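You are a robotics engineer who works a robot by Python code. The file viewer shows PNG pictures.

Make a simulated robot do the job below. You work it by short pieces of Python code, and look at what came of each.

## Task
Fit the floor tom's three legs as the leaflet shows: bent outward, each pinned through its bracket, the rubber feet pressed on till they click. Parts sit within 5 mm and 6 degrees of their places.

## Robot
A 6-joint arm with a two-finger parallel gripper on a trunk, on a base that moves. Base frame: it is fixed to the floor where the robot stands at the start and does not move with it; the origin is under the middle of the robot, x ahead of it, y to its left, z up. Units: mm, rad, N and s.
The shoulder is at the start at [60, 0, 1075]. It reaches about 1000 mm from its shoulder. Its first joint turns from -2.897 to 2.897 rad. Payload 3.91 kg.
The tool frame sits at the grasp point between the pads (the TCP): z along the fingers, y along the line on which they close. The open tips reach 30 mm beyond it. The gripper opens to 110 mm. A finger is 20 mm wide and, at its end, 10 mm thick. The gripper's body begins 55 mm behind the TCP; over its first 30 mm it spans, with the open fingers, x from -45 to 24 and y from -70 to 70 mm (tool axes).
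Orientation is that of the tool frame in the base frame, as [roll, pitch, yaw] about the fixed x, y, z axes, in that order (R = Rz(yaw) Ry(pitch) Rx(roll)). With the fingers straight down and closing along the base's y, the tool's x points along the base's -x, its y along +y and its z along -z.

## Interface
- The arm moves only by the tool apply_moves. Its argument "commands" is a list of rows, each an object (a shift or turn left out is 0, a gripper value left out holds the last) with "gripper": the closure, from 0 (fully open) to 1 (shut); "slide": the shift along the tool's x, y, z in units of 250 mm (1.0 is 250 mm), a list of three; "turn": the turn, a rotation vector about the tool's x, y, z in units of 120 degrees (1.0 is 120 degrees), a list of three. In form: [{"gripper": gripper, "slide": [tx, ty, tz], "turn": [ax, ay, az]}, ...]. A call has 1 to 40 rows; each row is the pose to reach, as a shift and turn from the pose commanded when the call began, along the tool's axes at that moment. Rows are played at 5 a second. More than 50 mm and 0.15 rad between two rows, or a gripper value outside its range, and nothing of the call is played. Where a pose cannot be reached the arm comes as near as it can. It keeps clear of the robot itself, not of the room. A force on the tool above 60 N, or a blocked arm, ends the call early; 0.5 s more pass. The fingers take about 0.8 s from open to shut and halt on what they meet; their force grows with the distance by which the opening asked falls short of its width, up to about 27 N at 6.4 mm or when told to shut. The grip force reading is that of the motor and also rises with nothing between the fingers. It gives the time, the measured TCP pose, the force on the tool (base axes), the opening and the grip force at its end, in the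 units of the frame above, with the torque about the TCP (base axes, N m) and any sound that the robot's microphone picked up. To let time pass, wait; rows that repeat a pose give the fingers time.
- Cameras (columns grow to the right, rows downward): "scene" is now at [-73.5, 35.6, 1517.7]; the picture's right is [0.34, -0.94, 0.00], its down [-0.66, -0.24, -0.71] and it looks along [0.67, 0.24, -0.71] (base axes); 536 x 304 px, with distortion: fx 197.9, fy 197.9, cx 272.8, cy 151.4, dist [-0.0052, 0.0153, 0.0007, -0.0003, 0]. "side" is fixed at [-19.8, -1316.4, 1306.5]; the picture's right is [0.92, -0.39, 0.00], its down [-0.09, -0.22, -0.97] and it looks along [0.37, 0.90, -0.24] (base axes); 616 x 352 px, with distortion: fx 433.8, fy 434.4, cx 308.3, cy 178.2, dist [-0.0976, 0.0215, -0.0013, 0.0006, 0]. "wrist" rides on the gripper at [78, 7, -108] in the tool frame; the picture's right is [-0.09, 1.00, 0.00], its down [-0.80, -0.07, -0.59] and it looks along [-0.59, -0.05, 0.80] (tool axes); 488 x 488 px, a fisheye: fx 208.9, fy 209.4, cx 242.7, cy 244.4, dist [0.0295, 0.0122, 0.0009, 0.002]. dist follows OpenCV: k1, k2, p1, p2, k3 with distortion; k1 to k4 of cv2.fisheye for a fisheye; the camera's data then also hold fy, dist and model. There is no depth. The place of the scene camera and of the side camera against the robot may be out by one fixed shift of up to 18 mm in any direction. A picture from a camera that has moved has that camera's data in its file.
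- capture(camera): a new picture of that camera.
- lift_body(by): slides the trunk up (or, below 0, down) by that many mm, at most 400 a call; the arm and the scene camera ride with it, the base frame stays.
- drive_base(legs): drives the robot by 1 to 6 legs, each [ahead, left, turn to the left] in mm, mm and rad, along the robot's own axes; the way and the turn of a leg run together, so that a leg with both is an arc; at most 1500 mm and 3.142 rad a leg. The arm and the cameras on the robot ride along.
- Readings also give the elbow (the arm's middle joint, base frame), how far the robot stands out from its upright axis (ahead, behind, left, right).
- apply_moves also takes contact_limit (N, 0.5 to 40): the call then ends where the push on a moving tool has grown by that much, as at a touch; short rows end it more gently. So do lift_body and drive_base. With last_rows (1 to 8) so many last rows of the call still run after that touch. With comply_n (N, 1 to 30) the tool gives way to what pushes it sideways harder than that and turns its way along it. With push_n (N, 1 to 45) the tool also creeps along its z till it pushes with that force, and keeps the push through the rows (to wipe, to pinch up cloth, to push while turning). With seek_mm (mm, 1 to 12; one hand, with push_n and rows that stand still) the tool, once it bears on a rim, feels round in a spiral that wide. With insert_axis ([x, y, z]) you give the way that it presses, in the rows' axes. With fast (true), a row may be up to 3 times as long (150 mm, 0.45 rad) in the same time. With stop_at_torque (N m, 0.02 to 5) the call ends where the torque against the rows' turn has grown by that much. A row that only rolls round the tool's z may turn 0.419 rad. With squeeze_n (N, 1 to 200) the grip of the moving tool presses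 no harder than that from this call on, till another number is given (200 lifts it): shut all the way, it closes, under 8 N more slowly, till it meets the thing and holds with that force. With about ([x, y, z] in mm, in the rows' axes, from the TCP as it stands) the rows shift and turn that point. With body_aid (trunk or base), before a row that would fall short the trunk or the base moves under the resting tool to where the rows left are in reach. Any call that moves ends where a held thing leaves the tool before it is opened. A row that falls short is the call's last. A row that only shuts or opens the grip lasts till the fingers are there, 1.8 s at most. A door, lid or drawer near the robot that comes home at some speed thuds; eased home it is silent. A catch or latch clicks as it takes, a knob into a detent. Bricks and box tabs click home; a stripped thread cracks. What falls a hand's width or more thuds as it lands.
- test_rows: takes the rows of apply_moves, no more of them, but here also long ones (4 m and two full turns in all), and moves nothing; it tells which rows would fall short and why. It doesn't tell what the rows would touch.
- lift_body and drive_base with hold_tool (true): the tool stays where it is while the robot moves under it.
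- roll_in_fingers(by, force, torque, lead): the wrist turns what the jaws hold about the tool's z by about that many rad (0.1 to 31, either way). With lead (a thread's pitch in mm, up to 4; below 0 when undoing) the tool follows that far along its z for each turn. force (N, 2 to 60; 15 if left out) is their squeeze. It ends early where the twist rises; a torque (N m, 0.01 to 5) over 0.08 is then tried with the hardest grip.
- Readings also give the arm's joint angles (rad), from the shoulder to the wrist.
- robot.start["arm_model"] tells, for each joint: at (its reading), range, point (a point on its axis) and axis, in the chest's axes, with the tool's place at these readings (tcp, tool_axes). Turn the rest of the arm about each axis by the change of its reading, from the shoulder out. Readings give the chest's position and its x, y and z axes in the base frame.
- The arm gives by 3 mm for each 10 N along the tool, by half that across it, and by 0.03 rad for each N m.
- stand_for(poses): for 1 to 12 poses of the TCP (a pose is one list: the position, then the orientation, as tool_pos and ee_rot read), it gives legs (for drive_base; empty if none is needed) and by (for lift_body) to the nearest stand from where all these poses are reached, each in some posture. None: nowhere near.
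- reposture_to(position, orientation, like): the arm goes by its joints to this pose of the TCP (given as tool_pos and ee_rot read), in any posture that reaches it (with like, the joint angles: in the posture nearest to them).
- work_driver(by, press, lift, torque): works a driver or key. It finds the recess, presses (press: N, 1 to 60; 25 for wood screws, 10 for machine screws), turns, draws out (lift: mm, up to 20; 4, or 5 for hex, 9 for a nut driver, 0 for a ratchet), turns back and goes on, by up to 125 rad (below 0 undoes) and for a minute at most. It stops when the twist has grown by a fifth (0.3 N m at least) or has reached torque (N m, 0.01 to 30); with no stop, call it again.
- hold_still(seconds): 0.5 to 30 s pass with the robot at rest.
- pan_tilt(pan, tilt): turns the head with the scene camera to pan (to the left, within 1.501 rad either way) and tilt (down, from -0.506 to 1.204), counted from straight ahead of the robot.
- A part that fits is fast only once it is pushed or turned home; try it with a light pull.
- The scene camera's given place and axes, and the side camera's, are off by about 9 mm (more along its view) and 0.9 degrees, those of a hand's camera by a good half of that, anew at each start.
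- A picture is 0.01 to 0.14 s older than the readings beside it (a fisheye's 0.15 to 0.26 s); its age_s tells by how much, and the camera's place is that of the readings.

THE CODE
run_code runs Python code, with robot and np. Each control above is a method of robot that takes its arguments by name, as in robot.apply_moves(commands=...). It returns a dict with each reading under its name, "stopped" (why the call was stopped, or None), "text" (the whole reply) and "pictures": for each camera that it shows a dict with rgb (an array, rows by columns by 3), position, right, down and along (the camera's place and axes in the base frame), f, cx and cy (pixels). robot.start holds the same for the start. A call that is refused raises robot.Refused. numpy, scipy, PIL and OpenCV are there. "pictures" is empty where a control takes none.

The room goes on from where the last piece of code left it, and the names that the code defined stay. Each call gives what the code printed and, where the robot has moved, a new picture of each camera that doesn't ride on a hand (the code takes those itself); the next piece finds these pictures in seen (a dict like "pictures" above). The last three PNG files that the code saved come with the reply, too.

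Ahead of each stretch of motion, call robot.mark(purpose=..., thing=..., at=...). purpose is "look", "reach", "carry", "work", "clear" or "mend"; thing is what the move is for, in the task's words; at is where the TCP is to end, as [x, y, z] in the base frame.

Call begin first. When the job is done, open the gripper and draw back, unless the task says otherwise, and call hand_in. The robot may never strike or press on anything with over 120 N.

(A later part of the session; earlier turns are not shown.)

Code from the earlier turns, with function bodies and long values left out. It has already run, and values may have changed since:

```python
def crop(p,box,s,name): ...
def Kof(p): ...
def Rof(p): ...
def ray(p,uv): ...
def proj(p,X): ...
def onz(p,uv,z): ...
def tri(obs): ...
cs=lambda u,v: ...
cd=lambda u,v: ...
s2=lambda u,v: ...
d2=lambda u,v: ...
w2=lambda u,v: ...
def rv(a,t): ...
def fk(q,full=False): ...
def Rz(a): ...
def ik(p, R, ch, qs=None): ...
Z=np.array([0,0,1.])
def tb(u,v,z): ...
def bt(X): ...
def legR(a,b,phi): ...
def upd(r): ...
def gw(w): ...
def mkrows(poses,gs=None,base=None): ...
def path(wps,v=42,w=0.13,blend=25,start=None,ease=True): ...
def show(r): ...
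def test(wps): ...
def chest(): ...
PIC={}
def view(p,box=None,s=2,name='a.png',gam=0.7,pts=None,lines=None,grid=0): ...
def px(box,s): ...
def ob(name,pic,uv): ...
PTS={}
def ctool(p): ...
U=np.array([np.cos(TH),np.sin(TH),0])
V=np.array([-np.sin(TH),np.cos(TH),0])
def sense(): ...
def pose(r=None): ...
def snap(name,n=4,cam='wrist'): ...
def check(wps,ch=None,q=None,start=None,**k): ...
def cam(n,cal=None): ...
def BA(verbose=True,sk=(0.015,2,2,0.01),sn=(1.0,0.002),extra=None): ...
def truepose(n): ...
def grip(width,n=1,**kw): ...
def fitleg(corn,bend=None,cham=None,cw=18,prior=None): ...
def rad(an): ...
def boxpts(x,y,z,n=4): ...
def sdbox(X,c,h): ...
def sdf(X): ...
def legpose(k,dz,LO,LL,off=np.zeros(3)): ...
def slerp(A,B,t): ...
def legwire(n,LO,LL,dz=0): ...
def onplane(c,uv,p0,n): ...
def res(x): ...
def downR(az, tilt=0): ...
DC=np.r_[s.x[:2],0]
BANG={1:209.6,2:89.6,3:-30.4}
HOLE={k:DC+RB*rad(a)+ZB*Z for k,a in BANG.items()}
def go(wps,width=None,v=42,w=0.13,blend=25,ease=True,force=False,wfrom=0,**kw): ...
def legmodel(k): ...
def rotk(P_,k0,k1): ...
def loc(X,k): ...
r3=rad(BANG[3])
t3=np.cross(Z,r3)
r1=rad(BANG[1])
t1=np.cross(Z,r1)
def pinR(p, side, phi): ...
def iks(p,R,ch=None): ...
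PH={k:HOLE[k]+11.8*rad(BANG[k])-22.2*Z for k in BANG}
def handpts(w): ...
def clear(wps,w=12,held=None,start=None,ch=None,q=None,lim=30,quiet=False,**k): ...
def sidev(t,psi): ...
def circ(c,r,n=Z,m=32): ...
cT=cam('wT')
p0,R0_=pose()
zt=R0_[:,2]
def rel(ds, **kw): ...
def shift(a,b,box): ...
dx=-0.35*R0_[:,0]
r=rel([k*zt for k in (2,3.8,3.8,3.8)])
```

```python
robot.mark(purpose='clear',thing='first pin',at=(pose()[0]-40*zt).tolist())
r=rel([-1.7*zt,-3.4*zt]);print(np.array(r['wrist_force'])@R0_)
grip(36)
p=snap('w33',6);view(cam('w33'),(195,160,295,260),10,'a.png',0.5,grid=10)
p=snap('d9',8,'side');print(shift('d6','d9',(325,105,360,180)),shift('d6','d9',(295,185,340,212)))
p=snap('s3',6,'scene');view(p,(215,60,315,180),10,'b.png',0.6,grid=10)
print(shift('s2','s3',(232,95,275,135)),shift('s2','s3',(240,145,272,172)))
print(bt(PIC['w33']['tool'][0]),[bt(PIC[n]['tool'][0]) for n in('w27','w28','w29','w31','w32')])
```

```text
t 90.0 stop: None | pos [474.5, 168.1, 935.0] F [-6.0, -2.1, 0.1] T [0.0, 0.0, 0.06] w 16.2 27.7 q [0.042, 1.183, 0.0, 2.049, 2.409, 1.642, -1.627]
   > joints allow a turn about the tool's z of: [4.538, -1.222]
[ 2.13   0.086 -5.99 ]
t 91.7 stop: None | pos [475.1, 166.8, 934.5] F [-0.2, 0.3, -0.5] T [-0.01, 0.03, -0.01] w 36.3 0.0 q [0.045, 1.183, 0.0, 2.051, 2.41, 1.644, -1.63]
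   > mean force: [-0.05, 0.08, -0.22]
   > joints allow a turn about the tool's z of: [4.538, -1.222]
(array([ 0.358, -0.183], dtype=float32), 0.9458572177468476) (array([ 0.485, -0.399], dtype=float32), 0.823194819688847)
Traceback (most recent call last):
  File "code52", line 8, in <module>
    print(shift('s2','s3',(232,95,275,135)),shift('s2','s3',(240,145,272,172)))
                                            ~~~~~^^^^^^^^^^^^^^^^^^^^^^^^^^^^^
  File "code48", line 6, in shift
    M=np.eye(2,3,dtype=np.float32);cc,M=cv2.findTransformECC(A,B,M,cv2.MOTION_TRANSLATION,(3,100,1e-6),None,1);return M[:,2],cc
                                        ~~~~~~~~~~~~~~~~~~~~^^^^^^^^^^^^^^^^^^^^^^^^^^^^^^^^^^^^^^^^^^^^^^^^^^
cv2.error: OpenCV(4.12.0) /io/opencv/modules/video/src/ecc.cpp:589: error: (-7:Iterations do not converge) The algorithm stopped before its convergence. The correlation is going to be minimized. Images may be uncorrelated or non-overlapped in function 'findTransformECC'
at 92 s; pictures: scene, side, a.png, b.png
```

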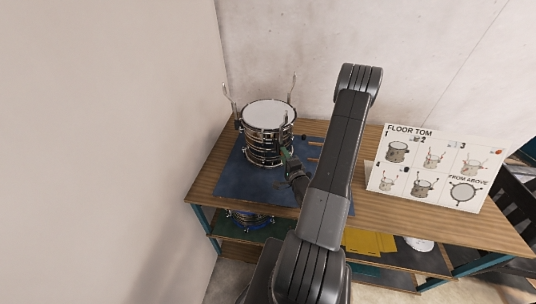

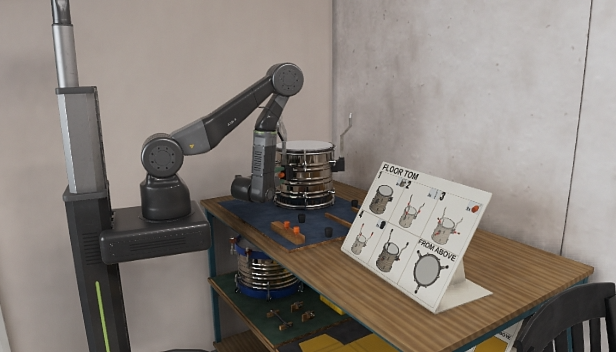

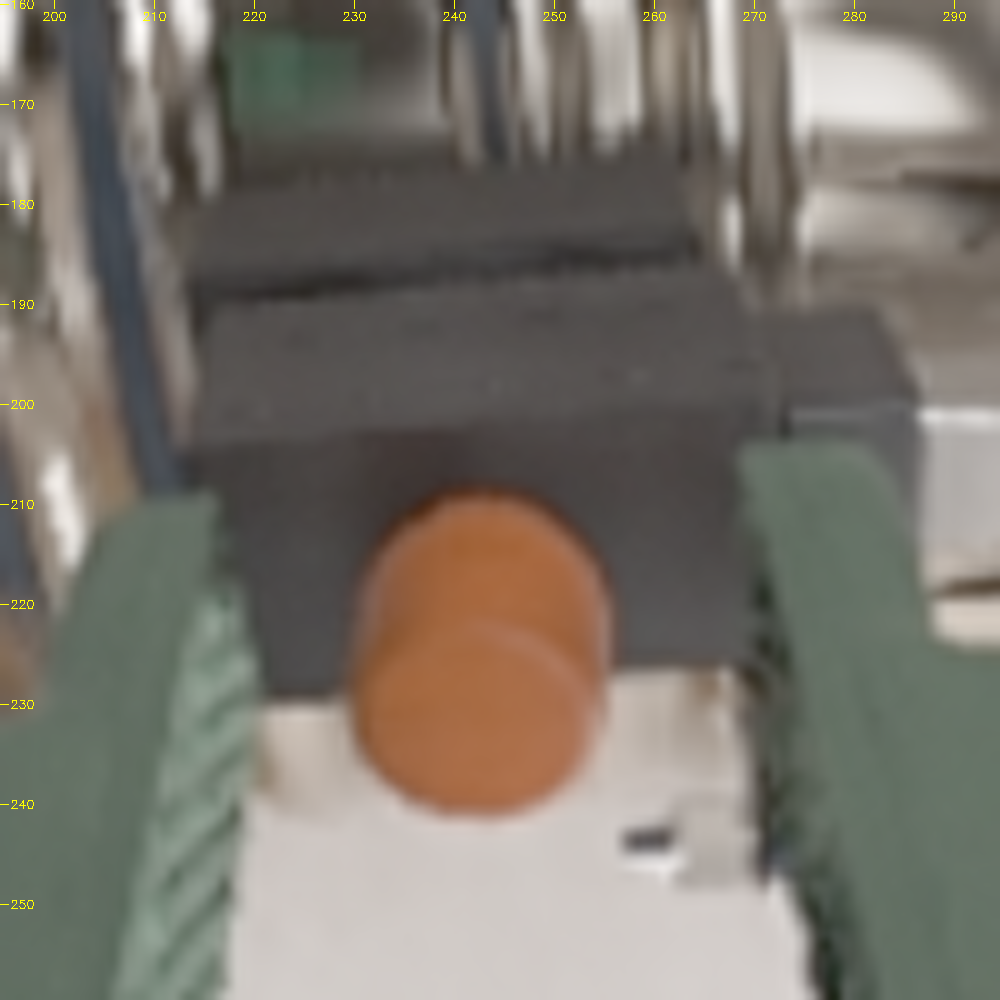

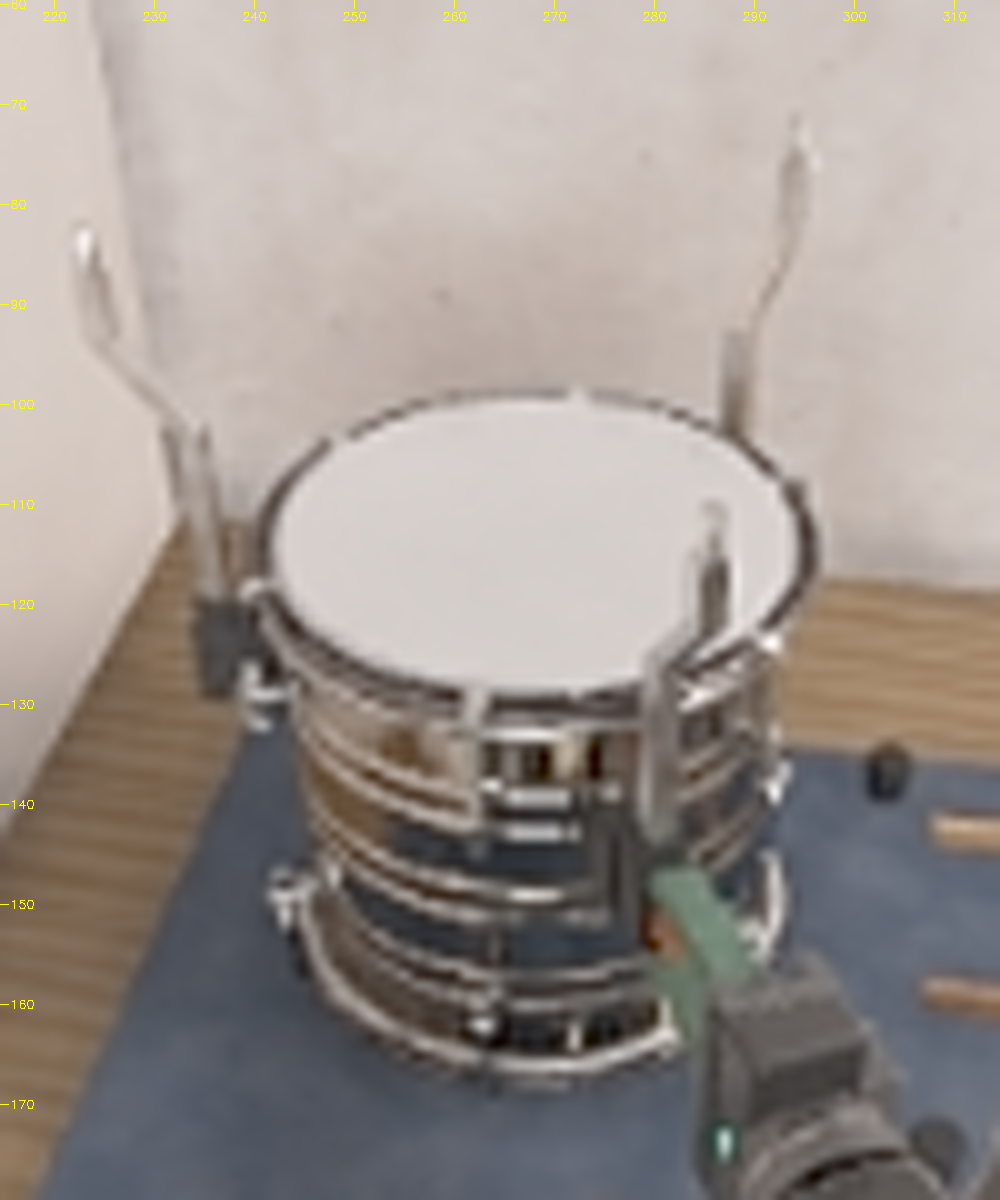

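```python
dD=np.array([4.3,4.0,0]);DC=DC+dD
for k in HOLE: HOLE[k]=HOLE[k]+dD;PH[k]=PH[k]+dD
p0,R0_=pose();P2=PTS['pin2'];P3=PTS['pin3']
PHI3=80;Rp2=pinR(-Z,rad(30),PHI3);KT=np.array([0,0,20.])   # knob middle in the tool frame
Gp2=P2-7.5*Z-Rp2@KT
wpA=[(p0-40*zt,R0_),(Gp2+90*Z+40*V,slerp(R0_,Rp2,.8)),(Gp2+32*Z,Rp2)]
q=clear(wpA+[(Gp2,Rp2)],w=34,blend=12);test(wpA+[(Gp2,Rp2)])
Ri3=pinR(-r3,sidev(t3,0),PHI3);Pi3=PH[3]+(39+20)*r3-Ri3@KT
wpB=[(Gp2+45*Z,Rp2),(tb(640,-70,950),slerp(Rp2,Ri3,.45)),(Pi3+20*r3-50*t3,slerp(Rp2,Ri3,.95)),(Pi3,Ri3)]
HP=KT+np.outer([0,20,39],Rp2.T@-Z)
q=clear(wpB+[(Pi3-44*r3,Ri3)],w=17,start=(Gp2,Rp2),q=q,held=HP);test(wpA+[(Gp2,Rp2)]+wpB+[(Pi3-44*r3,Ri3)])
H=handpts(34);X=Gp2+np.vstack(list(H.values()))@Rp2.T;m=X[:,2]<832;print('to pin3',np.linalg.norm((X[m]-P3)[:,:2],axis=1).min()-8.5)
```

```text
rows 16 margin 0.3 step 0.16 q [ 0.78  1.37  0.    1.85  1.68  1.4  -0.07] {('fing', 'B1'): (18.4, 0), ('fing', 'leg1'): (23.8, 0), ('fing', 'holder'): (0.3, 15), ('body', 'mat'): (9.6, 15), ('body', 'holder'): (23.1, 15), ('fing', 'mat'): (29.3, 15), ('body', 'table'): (20.6, 15)}
every row is in reach
rows 18 margin 0.19 step 0.24 q [-0.01  1.42  0.    0.59  1.65  1.4   2.7 ] {('fing', 'holder'): (13.9, 0), ('body', 'mat'): (23.2, 0), ('body', 'holder'): (27.4, 0), ('held', 'table'): (26.5, 0), ('held', 'mat'): (15.5, 0), ('held', 'holder'): (-13.5, 0), ('forearm', 'leaflet'): (-13.8, 6), ('wrist', 'leaflet'): (15.8, 7), ('held', 'B3'): (-9.2, 17), ('held', 'leg3'): (-2.9, 16), ('fing', 'B3'): (4.4, 17), ('fing', 'leg3'): (12.4, 17), ('held', 'drum'): (15.0, 17)}
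every row is in reach
to pin3 12.201653857703562
at 92 s; pictures: scene, side
```

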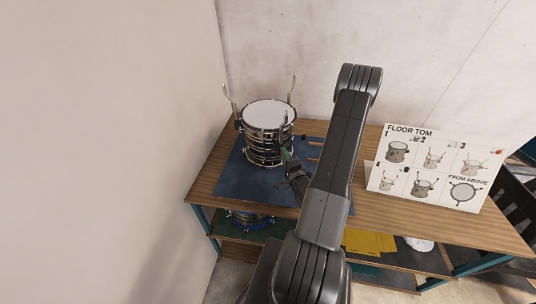

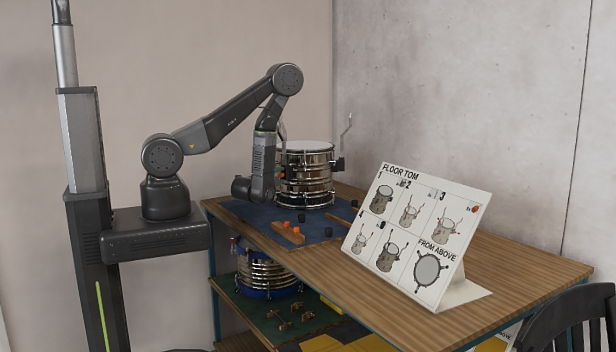

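```python
robot.mark(purpose='reach',thing='second pin',at=Gp2.tolist())
wpA=[(p0-40*zt,R0_),(Gp2+90*Z+40*V,slerp(R0_,Rp2,.8)),(Gp2+28*Z,Rp2)]
r=go(wpA,blend=12,width=36)
def pinwire(top,p): return [circ(top,8.5,p),circ(top+15*p,8.5,p),circ(top+22.5*p,5.3,p)]
p=snap('w34',6);view(cam('w34'),s=2.2,pts=list(PTS.values()));view(cam('w34'),(195,150,295,260),10,'b.png',grid=10,lines=pinwire(P2,-Z));view(cam('w34'),(195,150,295,260),10,'c.png',grid=10)
```

```text
t 95.8 stop: None | pos [419.5, -53.8, 852.8] F [0.1, -0.5, 0.2] T [-0.01, -0.02, 0.01] w 36.3 0.1 q [0.757, 1.281, 0.0, 1.892, 1.698, 1.396, -0.033]
   > joints allow a turn about the tool's z of: [2.967, -2.967]
   err [ 3.5  3.1 -0.9] [-0.21  0.21 -0.31]
at 96 s; pictures: scene, side, a.png, b.png, c.png
```

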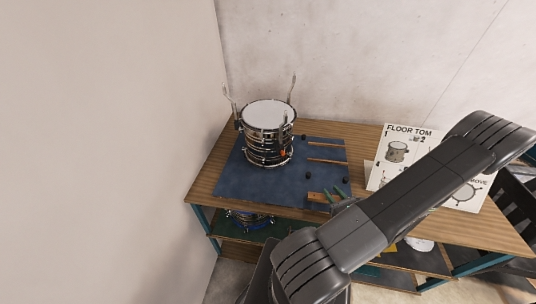

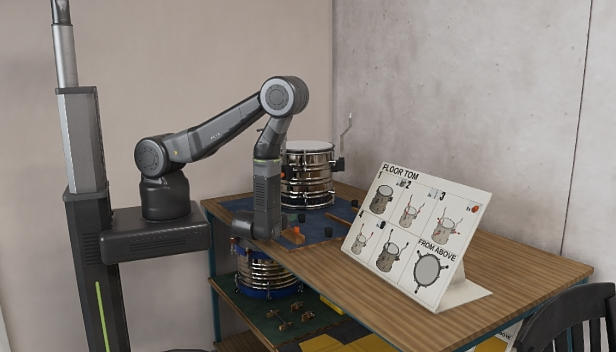

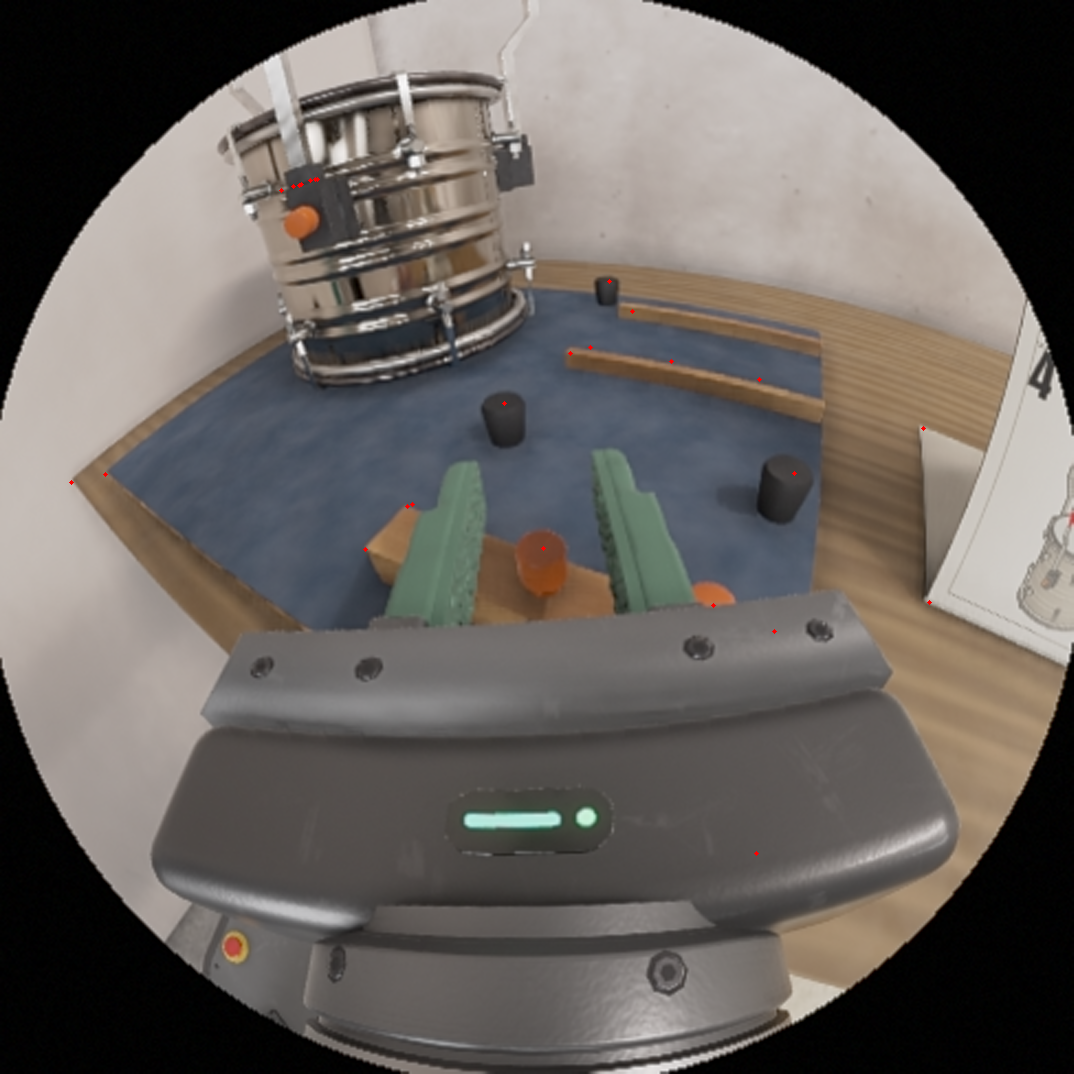

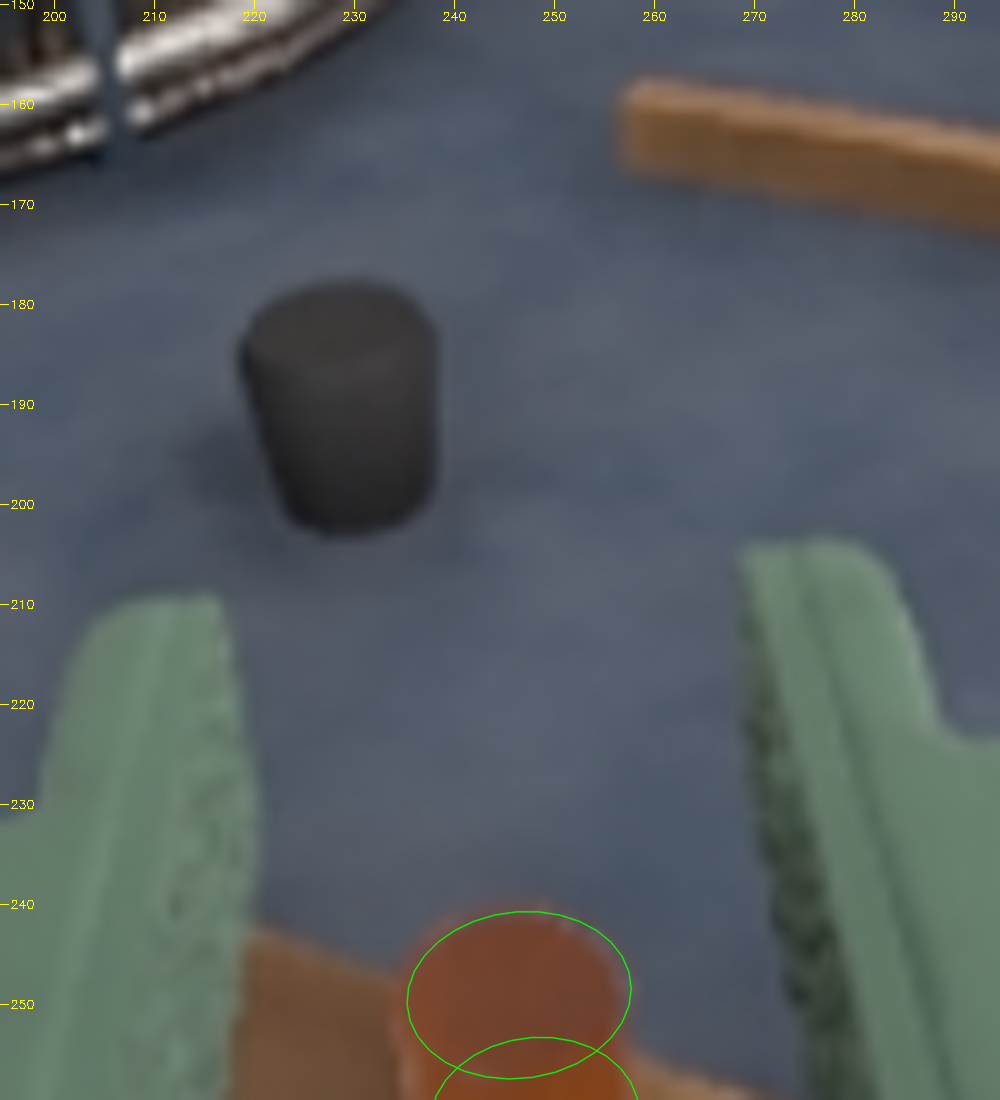

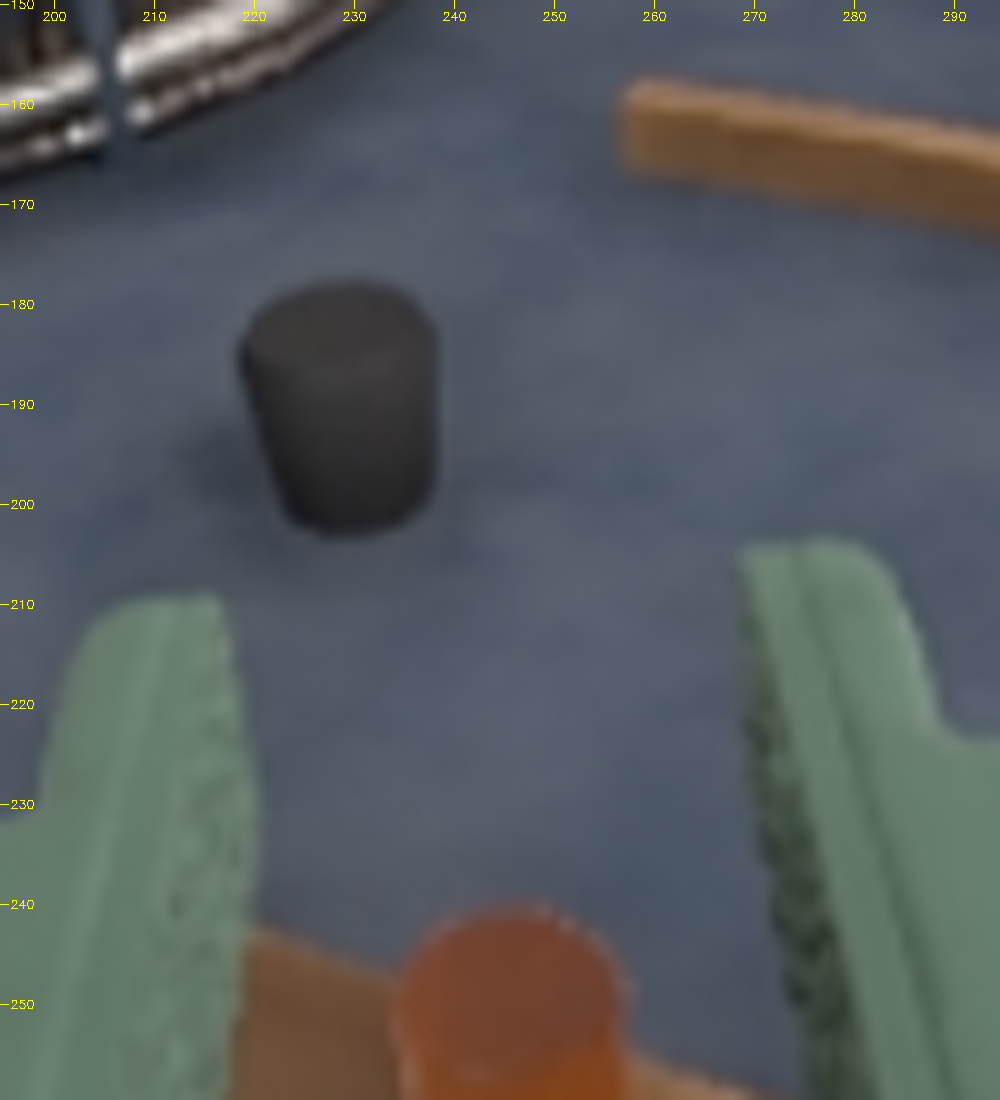

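```python
view(cam('w34'),(115,65,175,125),14,'c.png',0.5,grid=10)
P2m=onz(cam('w34'),px((195,150),10)(511,991),P2[2]);print(P2m-P2)
Gp2=P2m-7*Z-Rp2@KT
go([(Gp2,Rp2)],v=15);grip(0)
p=snap('w35',6);view(cam('w35'),(210,195,280,285),12,'a.png',grid=10)
robot.mark(purpose='carry',thing='second pin',at=(Pi3-44*r3).tolist())
p0,R0_=pose()
r=go([(p0+36*Z,R0_)],v=9,contact_limit=15)
p=snap('w36',6);view(cam('w36'),(210,195,280,285),12,'b.png',grid=10)
```

```text
[-0.243  0.509  0.   ]
t 97.1 stop: None | pos [415.6, -56.3, 827.3] F [-0.8, 0.0, 0.5] T [0.01, 0.0, 0.0] w 36.3 0.0 q [0.773, 1.361, 0.0, 1.847, 1.681, 1.408, -0.07]
   > joints allow a turn about the tool's z of: [2.967, -2.793]
   err [-0.3 -0.9  2. ] [ 0.04 -0.29  0.26]
t 98.1 stop: None | pos [415.5, -56.7, 826.9] F [0.3, -0.1, 0.1] T [0.0, -0.01, -0.02] w 16.3 27.2 q [0.773, 1.361, 0.0, 1.847, 1.679, 1.408, -0.068]
   > mean force: [-0.01, 0.16, -0.05]
   > joints allow a turn about the tool's z of: [2.967, -2.793]
t 100.3 stop: None | pos [414.7, -55.9, 863.2] F [0.0, -0.4, -1.0] T [0.0, -0.03, 0.02] w 16.3 27.5 q [0.775, 1.258, 0.0, 1.902, 1.67, 1.403, -0.019]
   > joints allow a turn about the tool's z of: [2.967, -2.967]
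   err [-1.1  0.2 -0.6] [ 0.11 -0.02  0.04]
at 100 s; pictures: scene, side, c.png, a.png, b.png
```

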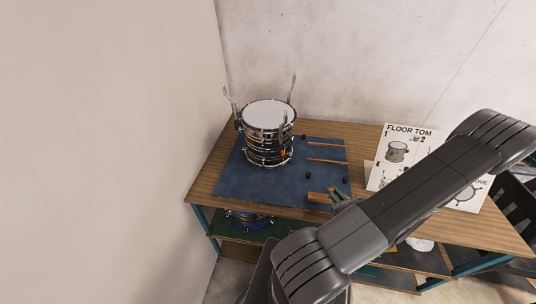

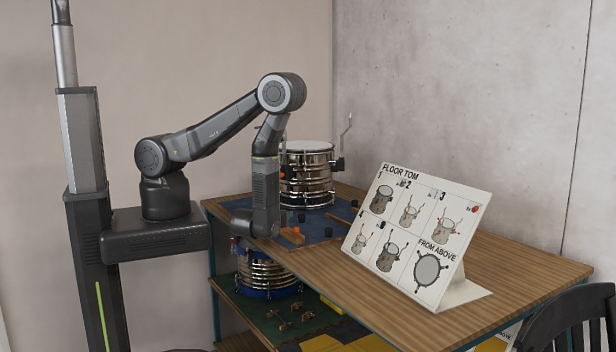

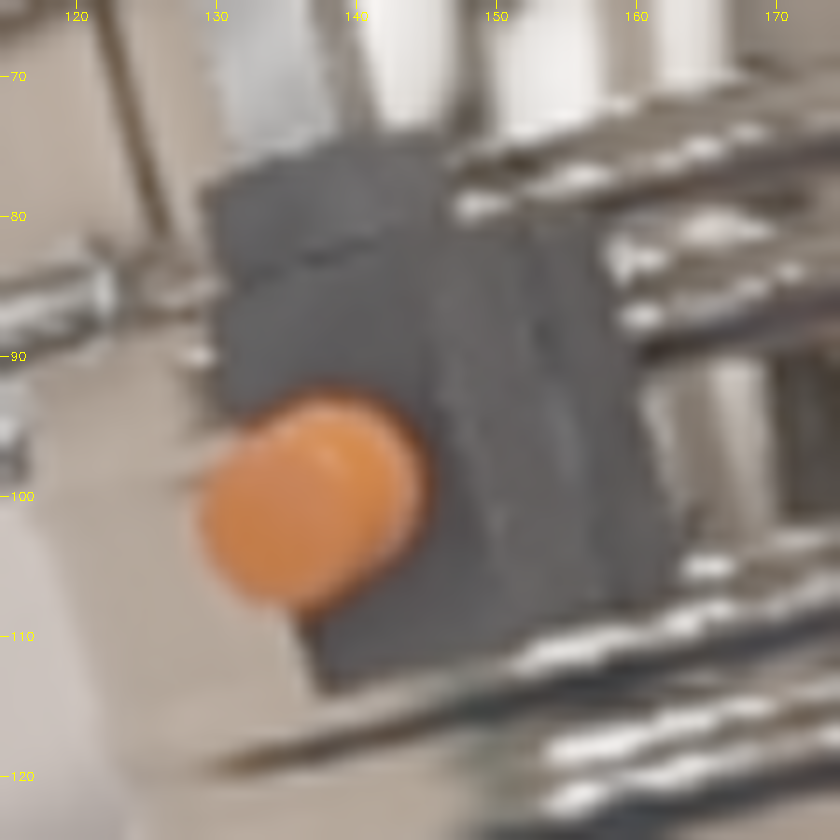

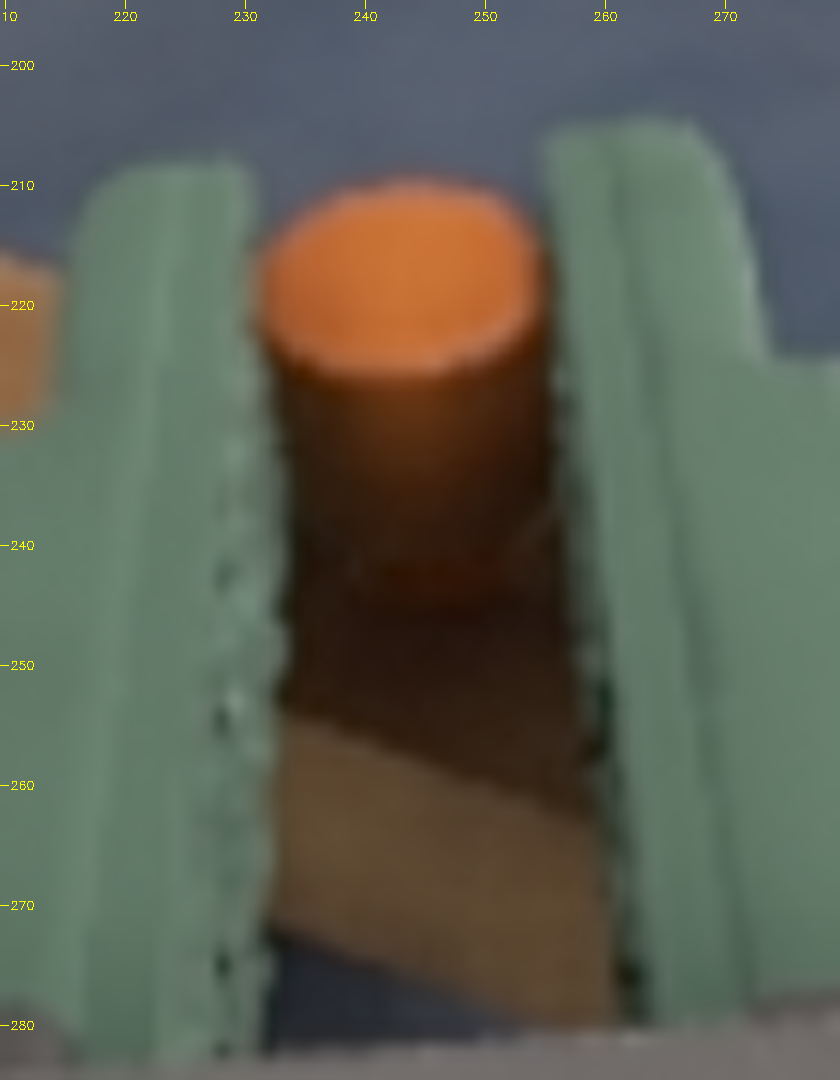

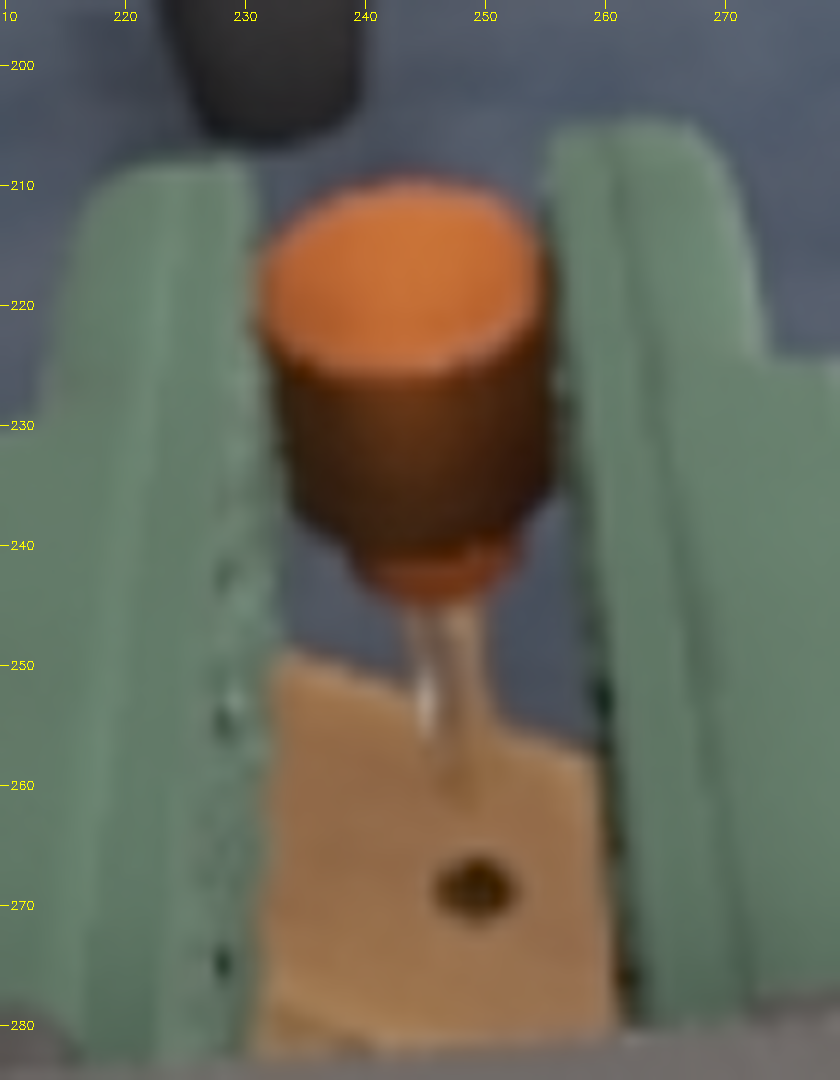

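```python
f=px((210,195),12);pd3=Rp2.T@-Z
c=cam('w36');t,R=PIC['w36']['tool'];hh=(onz(c,f(476,890),807)-t)@R;top=onplane(cT,f(402,278),hh-58.7*pd3,pd3);print(hh,top,top+58.7*pd3,KT-7*pd3)
tipt=onplane(cT,f(462,808),hh,np.cross(pd3,[0,1,0]));print('len',(tipt-top)@pd3, 'dia',np.linalg.norm(onplane(cT,f(257,290),top,pd3)-onplane(cT,f(547,268),top,pd3)))
NK3=hh-36.2*pd3
Pi3=PH[3]+40*r3-Ri3@NK3;p0,R0_=pose()
for mid,fr in ((tb(610,-20,930),.3),(tb(620,-10,950),.35),(tb(640,-10,950),.3)):
    wpB=[(p0+25*Z+30*V+20*U,R0_),(mid,slerp(Rp2,Ri3,fr)),(Pi3+15*r3-45*t3,slerp(Rp2,Ri3,.92)),(Pi3,Ri3)]
    clear(wpB,w=17,held=HP,lim=45)
```

```text
[-51.499  -0.055  30.642] [ 6.194  0.034 19.798] [-51.614   0.034  29.991] [ 6.894  0.    18.784]
len 48.95572992770055 dia 16.7299811941589
rows 17 margin 0.18 step 0.24 q [0.01 1.5  0.   0.38 1.62 1.4  2.83] {('body', 'holder'): (44.6, 0), ('held', 'holder'): (18.4, 0), ('forearm', 'leaflet'): (44.0, 5), ('fing', 'drum'): (31.4, 8), ('held', 'drum'): (31.8, 9), ('held', 'B3'): (18.4, 16), ('held', 'leg3'): (23.7, 16)}
rows 17 margin 0.18 step 0.23 q [0.01 1.5  0.   0.38 1.62 1.4  2.83] {('body', 'holder'): (44.6, 0), ('held', 'holder'): (18.3, 0), ('fing', 'drum'): (24.5, 8), ('held', 'drum'): (25.6, 9), ('held', 'B3'): (18.4, 16), ('held', 'leg3'): (23.7, 16)}
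rows 18 margin 0.18 step 0.22 q [0.01 1.5  0.   0.38 1.62 1.4  2.83] {('body', 'holder'): (44.6, 0), ('held', 'holder'): (18.4, 0), ('fing', 'drum'): (25.9, 8), ('held', 'drum'): (29.1, 10), ('held', 'B3'): (18.4, 17), ('held', 'leg3'): (23.7, 17)}
at 100 s; pictures: none, as the robot has not moved
```

```python
Pi3=PH[3]+38*r3-Ri3@NK3
wpB=[(p0+25*Z+30*V+20*U,R0_),(tb(615,-22,930),slerp(Rp2,Ri3,.3)),(Pi3+15*r3-45*t3,slerp(Rp2,Ri3,.92)),(Pi3,Ri3)]
r=go(wpB)
def facewire(k):
    r=rad(BANG[k]);t=np.cross(Z,r);return [PH[k]+np.array([a*t+b*Z for a,b in((12,22),(12,-22),(-12,-22),(-12,22),(12,22))]),circ(PH[k],4.5,r)]
p=snap('w37',10);view(cam('w37'),s=2.2);view(cam('w37'),(210,195,280,285),12,'b.png',0.45,grid=10);view(cam('w37'),(210,195,280,285),12,'c.png',0.45,grid=10,lines=facewire(3))
```

```text
t 104.7 stop: None | pos [832.6, 195.4, 933.9] F [0.2, -0.9, -0.4] T [-0.01, -0.03, -0.02] w 16.3 26.9 q [0.012, 1.496, 0.0, 0.391, 1.625, 1.407, 2.815]
   > joints allow a turn about the tool's z of: [0.175, -5.76]
   err [-0.7 -0.7 -1.5] [-0.1  -0.15  0.06]
at 105 s; pictures: scene, side, a.png, b.png, c.png
```

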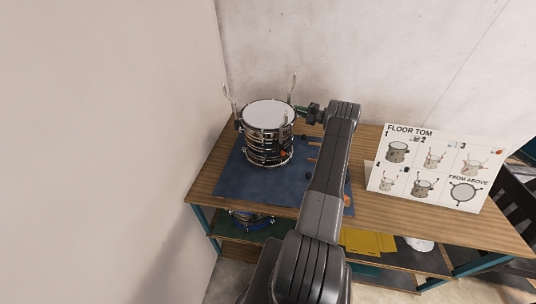

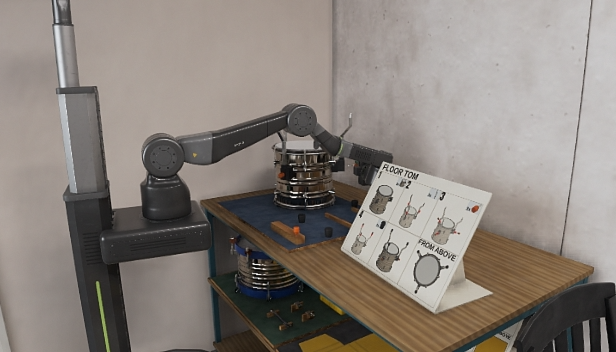

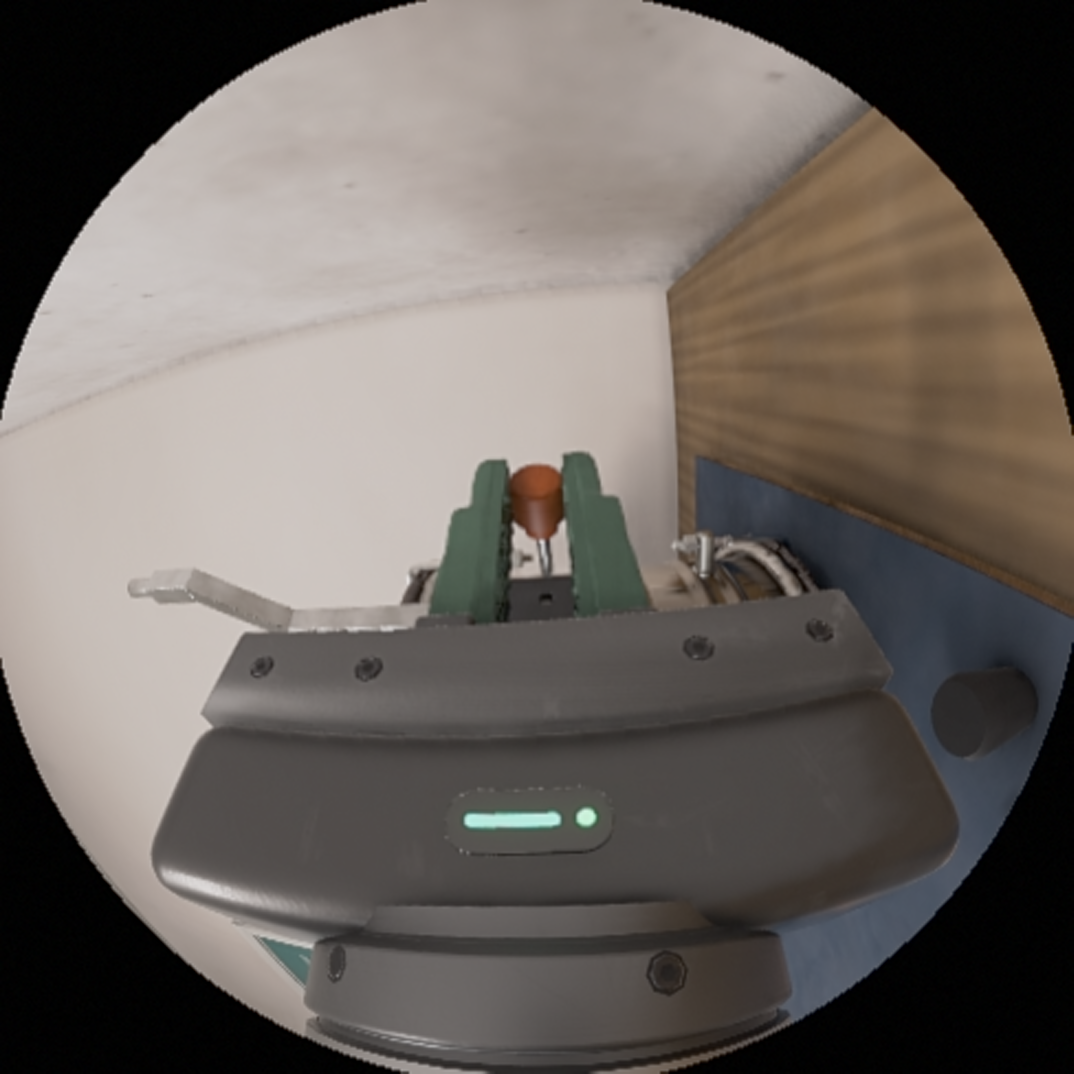

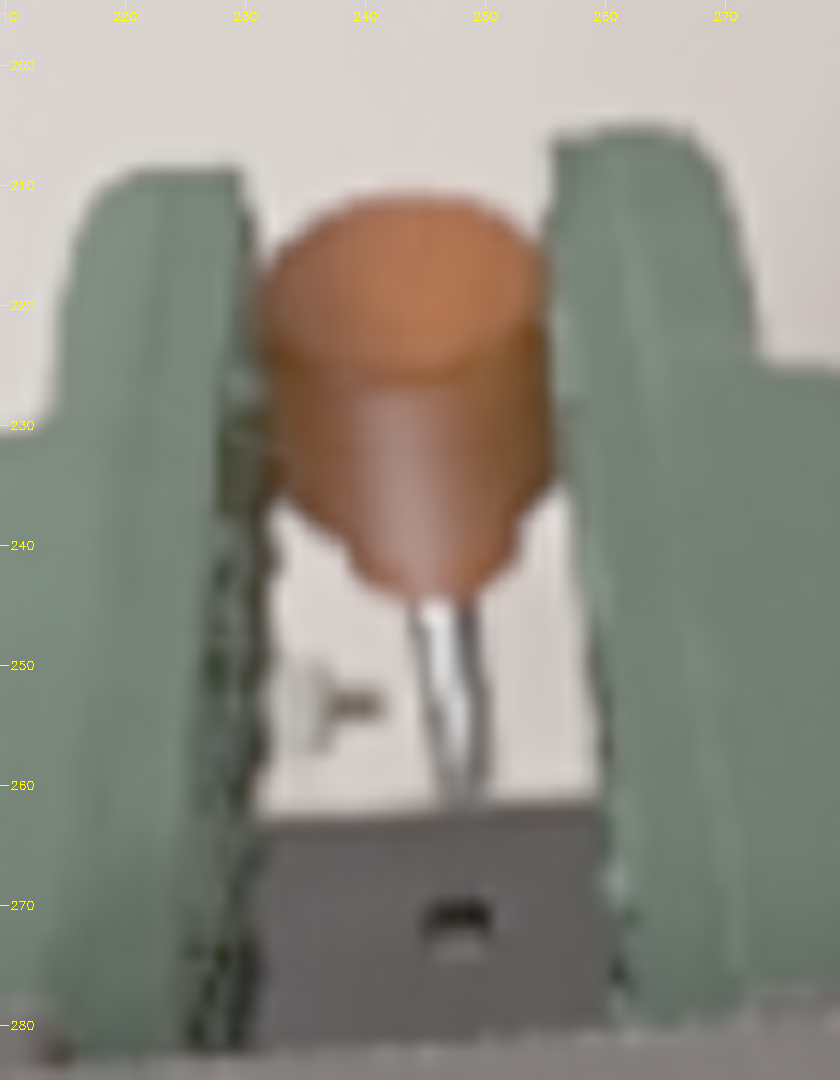

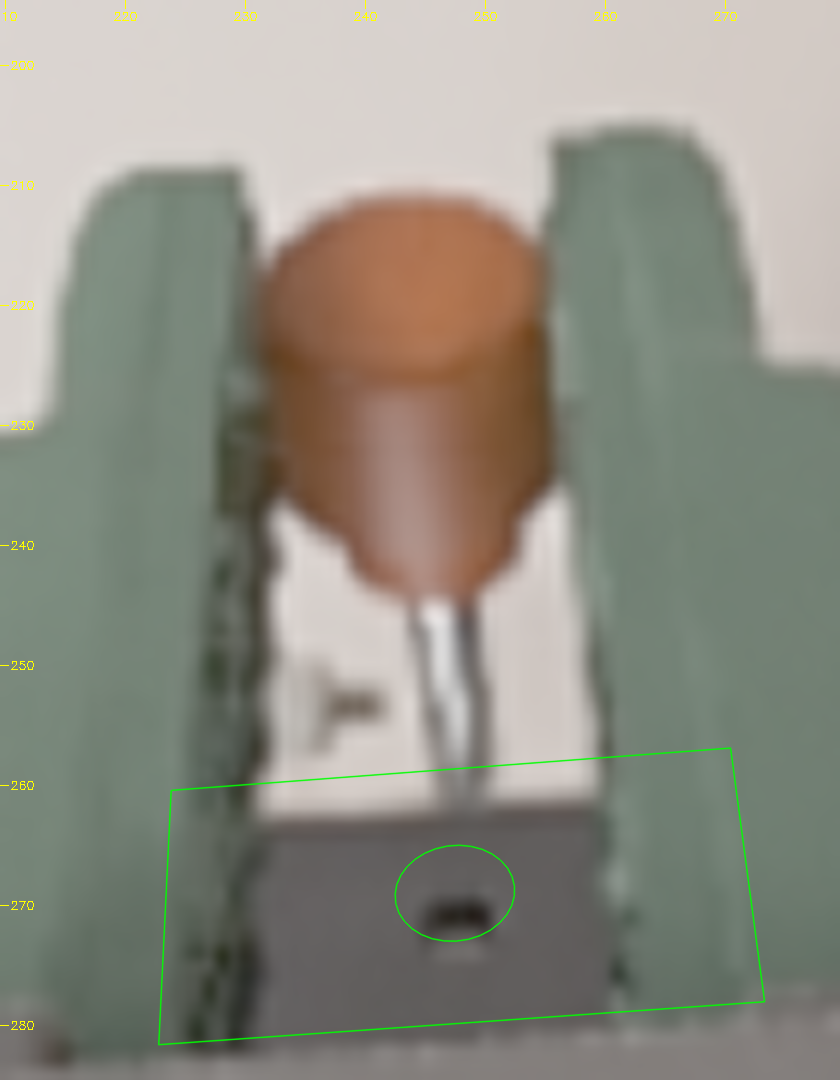

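```python
def legedges(k,off=np.zeros(3)):
    r=rad(BANG[k]);W=np.array([Z,r,np.cross(Z,r)]);L=[]
    for sb in (6,-6):
        for st in (6,-6): L.append(HOLE[k]+off+np.array([(11.5,sb,st),(98.6,sb,st),(140,34.5+sb,st),(168.5,34.5+sb,st)])@W)
    return L+[X+off for X in legmodel(k)]
view(cam('w37'),(50,240,200,300),9,'a.png',1.2,grid=10)
view(cam('w37'),(50,240,200,300),9,'b.png',1.2,grid=10,lines=legedges(3,-1.6*r3-2.1*t3))
view(cam('w26'),(300,160,450,220),9,'c.png',1.2,grid=10,lines=legedges(1,-dD-1.2*Z+2*t1-2*r1))
```

```text
at 105 s; pictures: a.png, b.png, c.png
```

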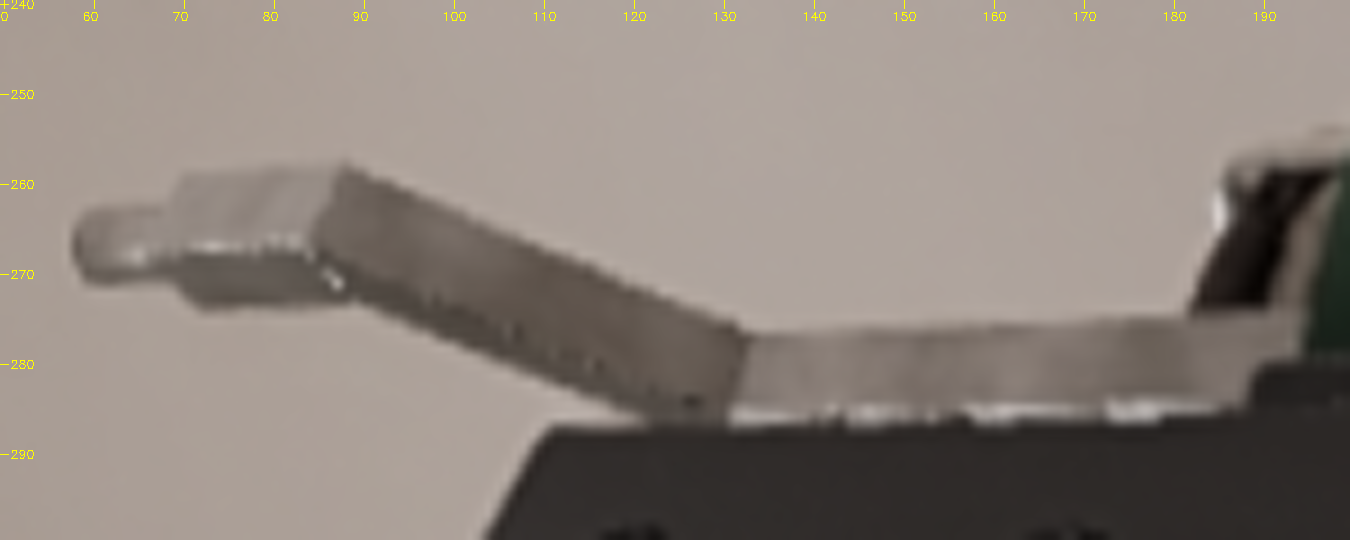

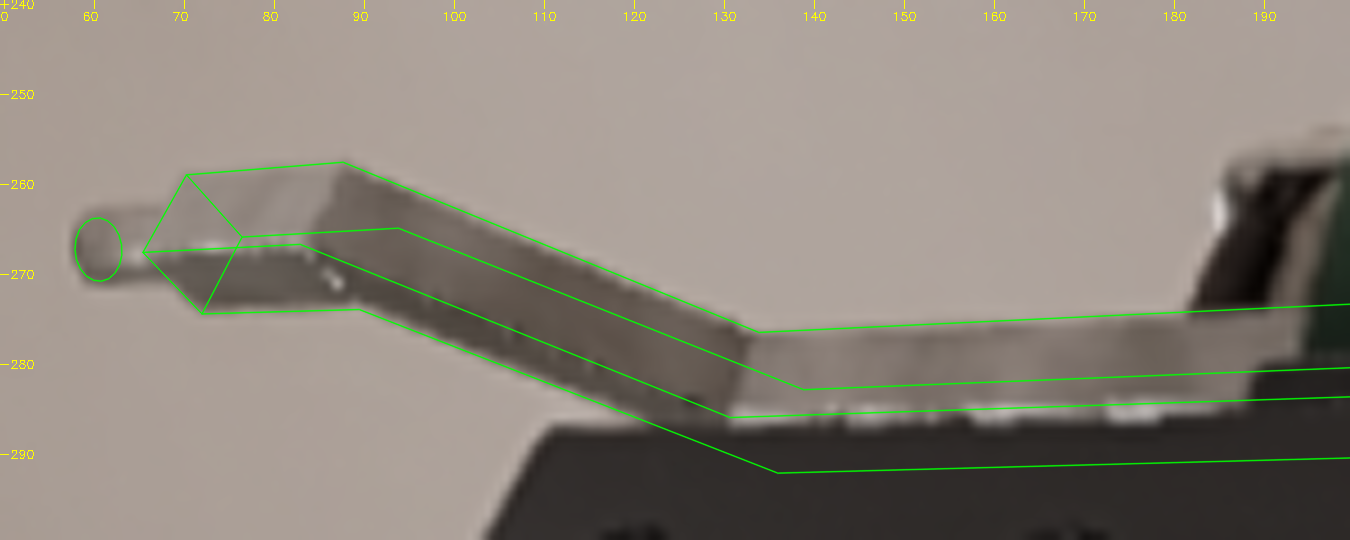

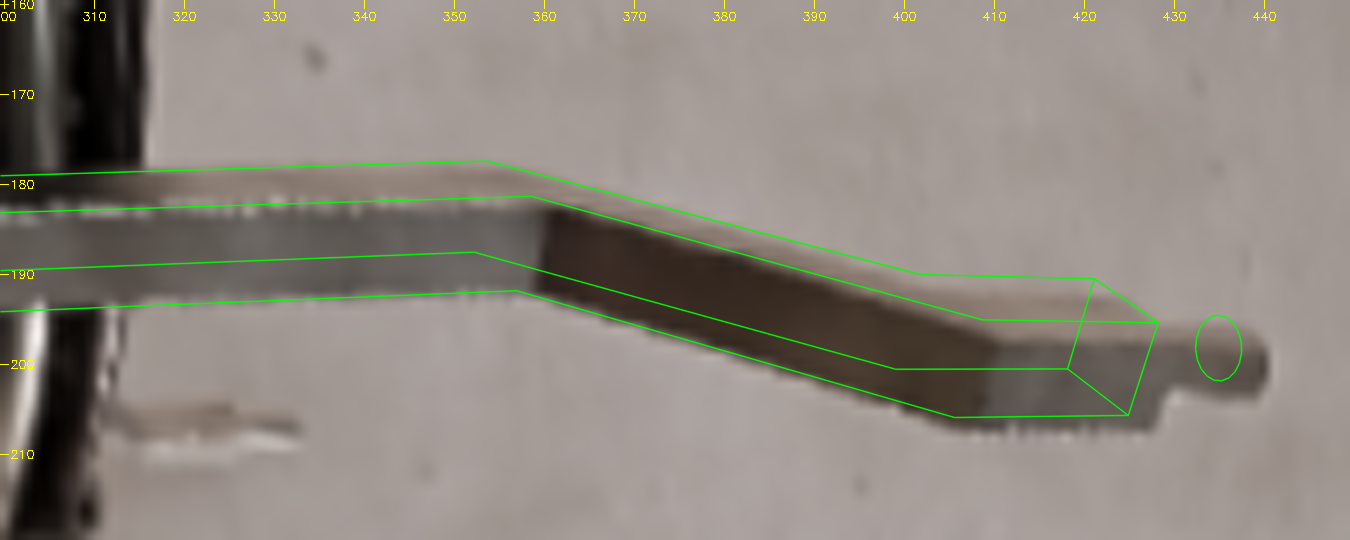

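```python
c=cam('w37');Hm=onplane(c,px((210,195),12)(458,929),PH[3]-1.7*r3,r3);print(loc(Hm,3))
p0,R0_=pose();pin_ax=R0_@pd3;print('axis err',np.degrees(np.cross(pin_ax,-r3)))
A=Hm+31*r3-Ri3@NK3;B=Hm-3*r3-Ri3@NK3
robot.mark(purpose='work',thing='second pin',at=(Hm-Ri3@NK3).tolist())
r=go([(A,Ri3),(B,Ri3)],v=3,blend=0,contact_limit=4)
t,R=pose();print('neck gap',loc(t+R@NK3,3)-loc(Hm,3),'F',np.array(r['wrist_force'])@np.array([r3,t3,Z]).T)
p=snap('w38',8);view(cam('w38'),(210,195,280,285),12,'b.png',0.45,grid=10)
```

```text
[ 10.1  -2.2 -22.3]
axis err [ 0.061  0.163 -0.062]
t 107.0 stop: stopped in row 9: the force on the tool changed by as much as was asked; the commanded pose now lies on the row's line, as far along as the tool got | pos [814.7, 202.0, 935.7] F [0.7, 0.7, 0.5] T [-0.03, 0.0, -0.07] w 16.3 27.1 q [0.007, 1.454, 0.0, 0.485, 1.635, 1.403, 2.763]
   > joints allow a turn about the tool's z of: [0.175, -5.76]
   > stopped in row 9: the force on the tool changed by as much as was asked; the commanded pose now lies on the row's line, as far along as the tool got
   err [25.1 -7.5  1.1] [-0.06 -0.17  0.07]
neck gap [23.1  1.8  1.1] F [0.409 0.902 0.5  ]
at 107 s; pictures: scene, side, b.png
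```

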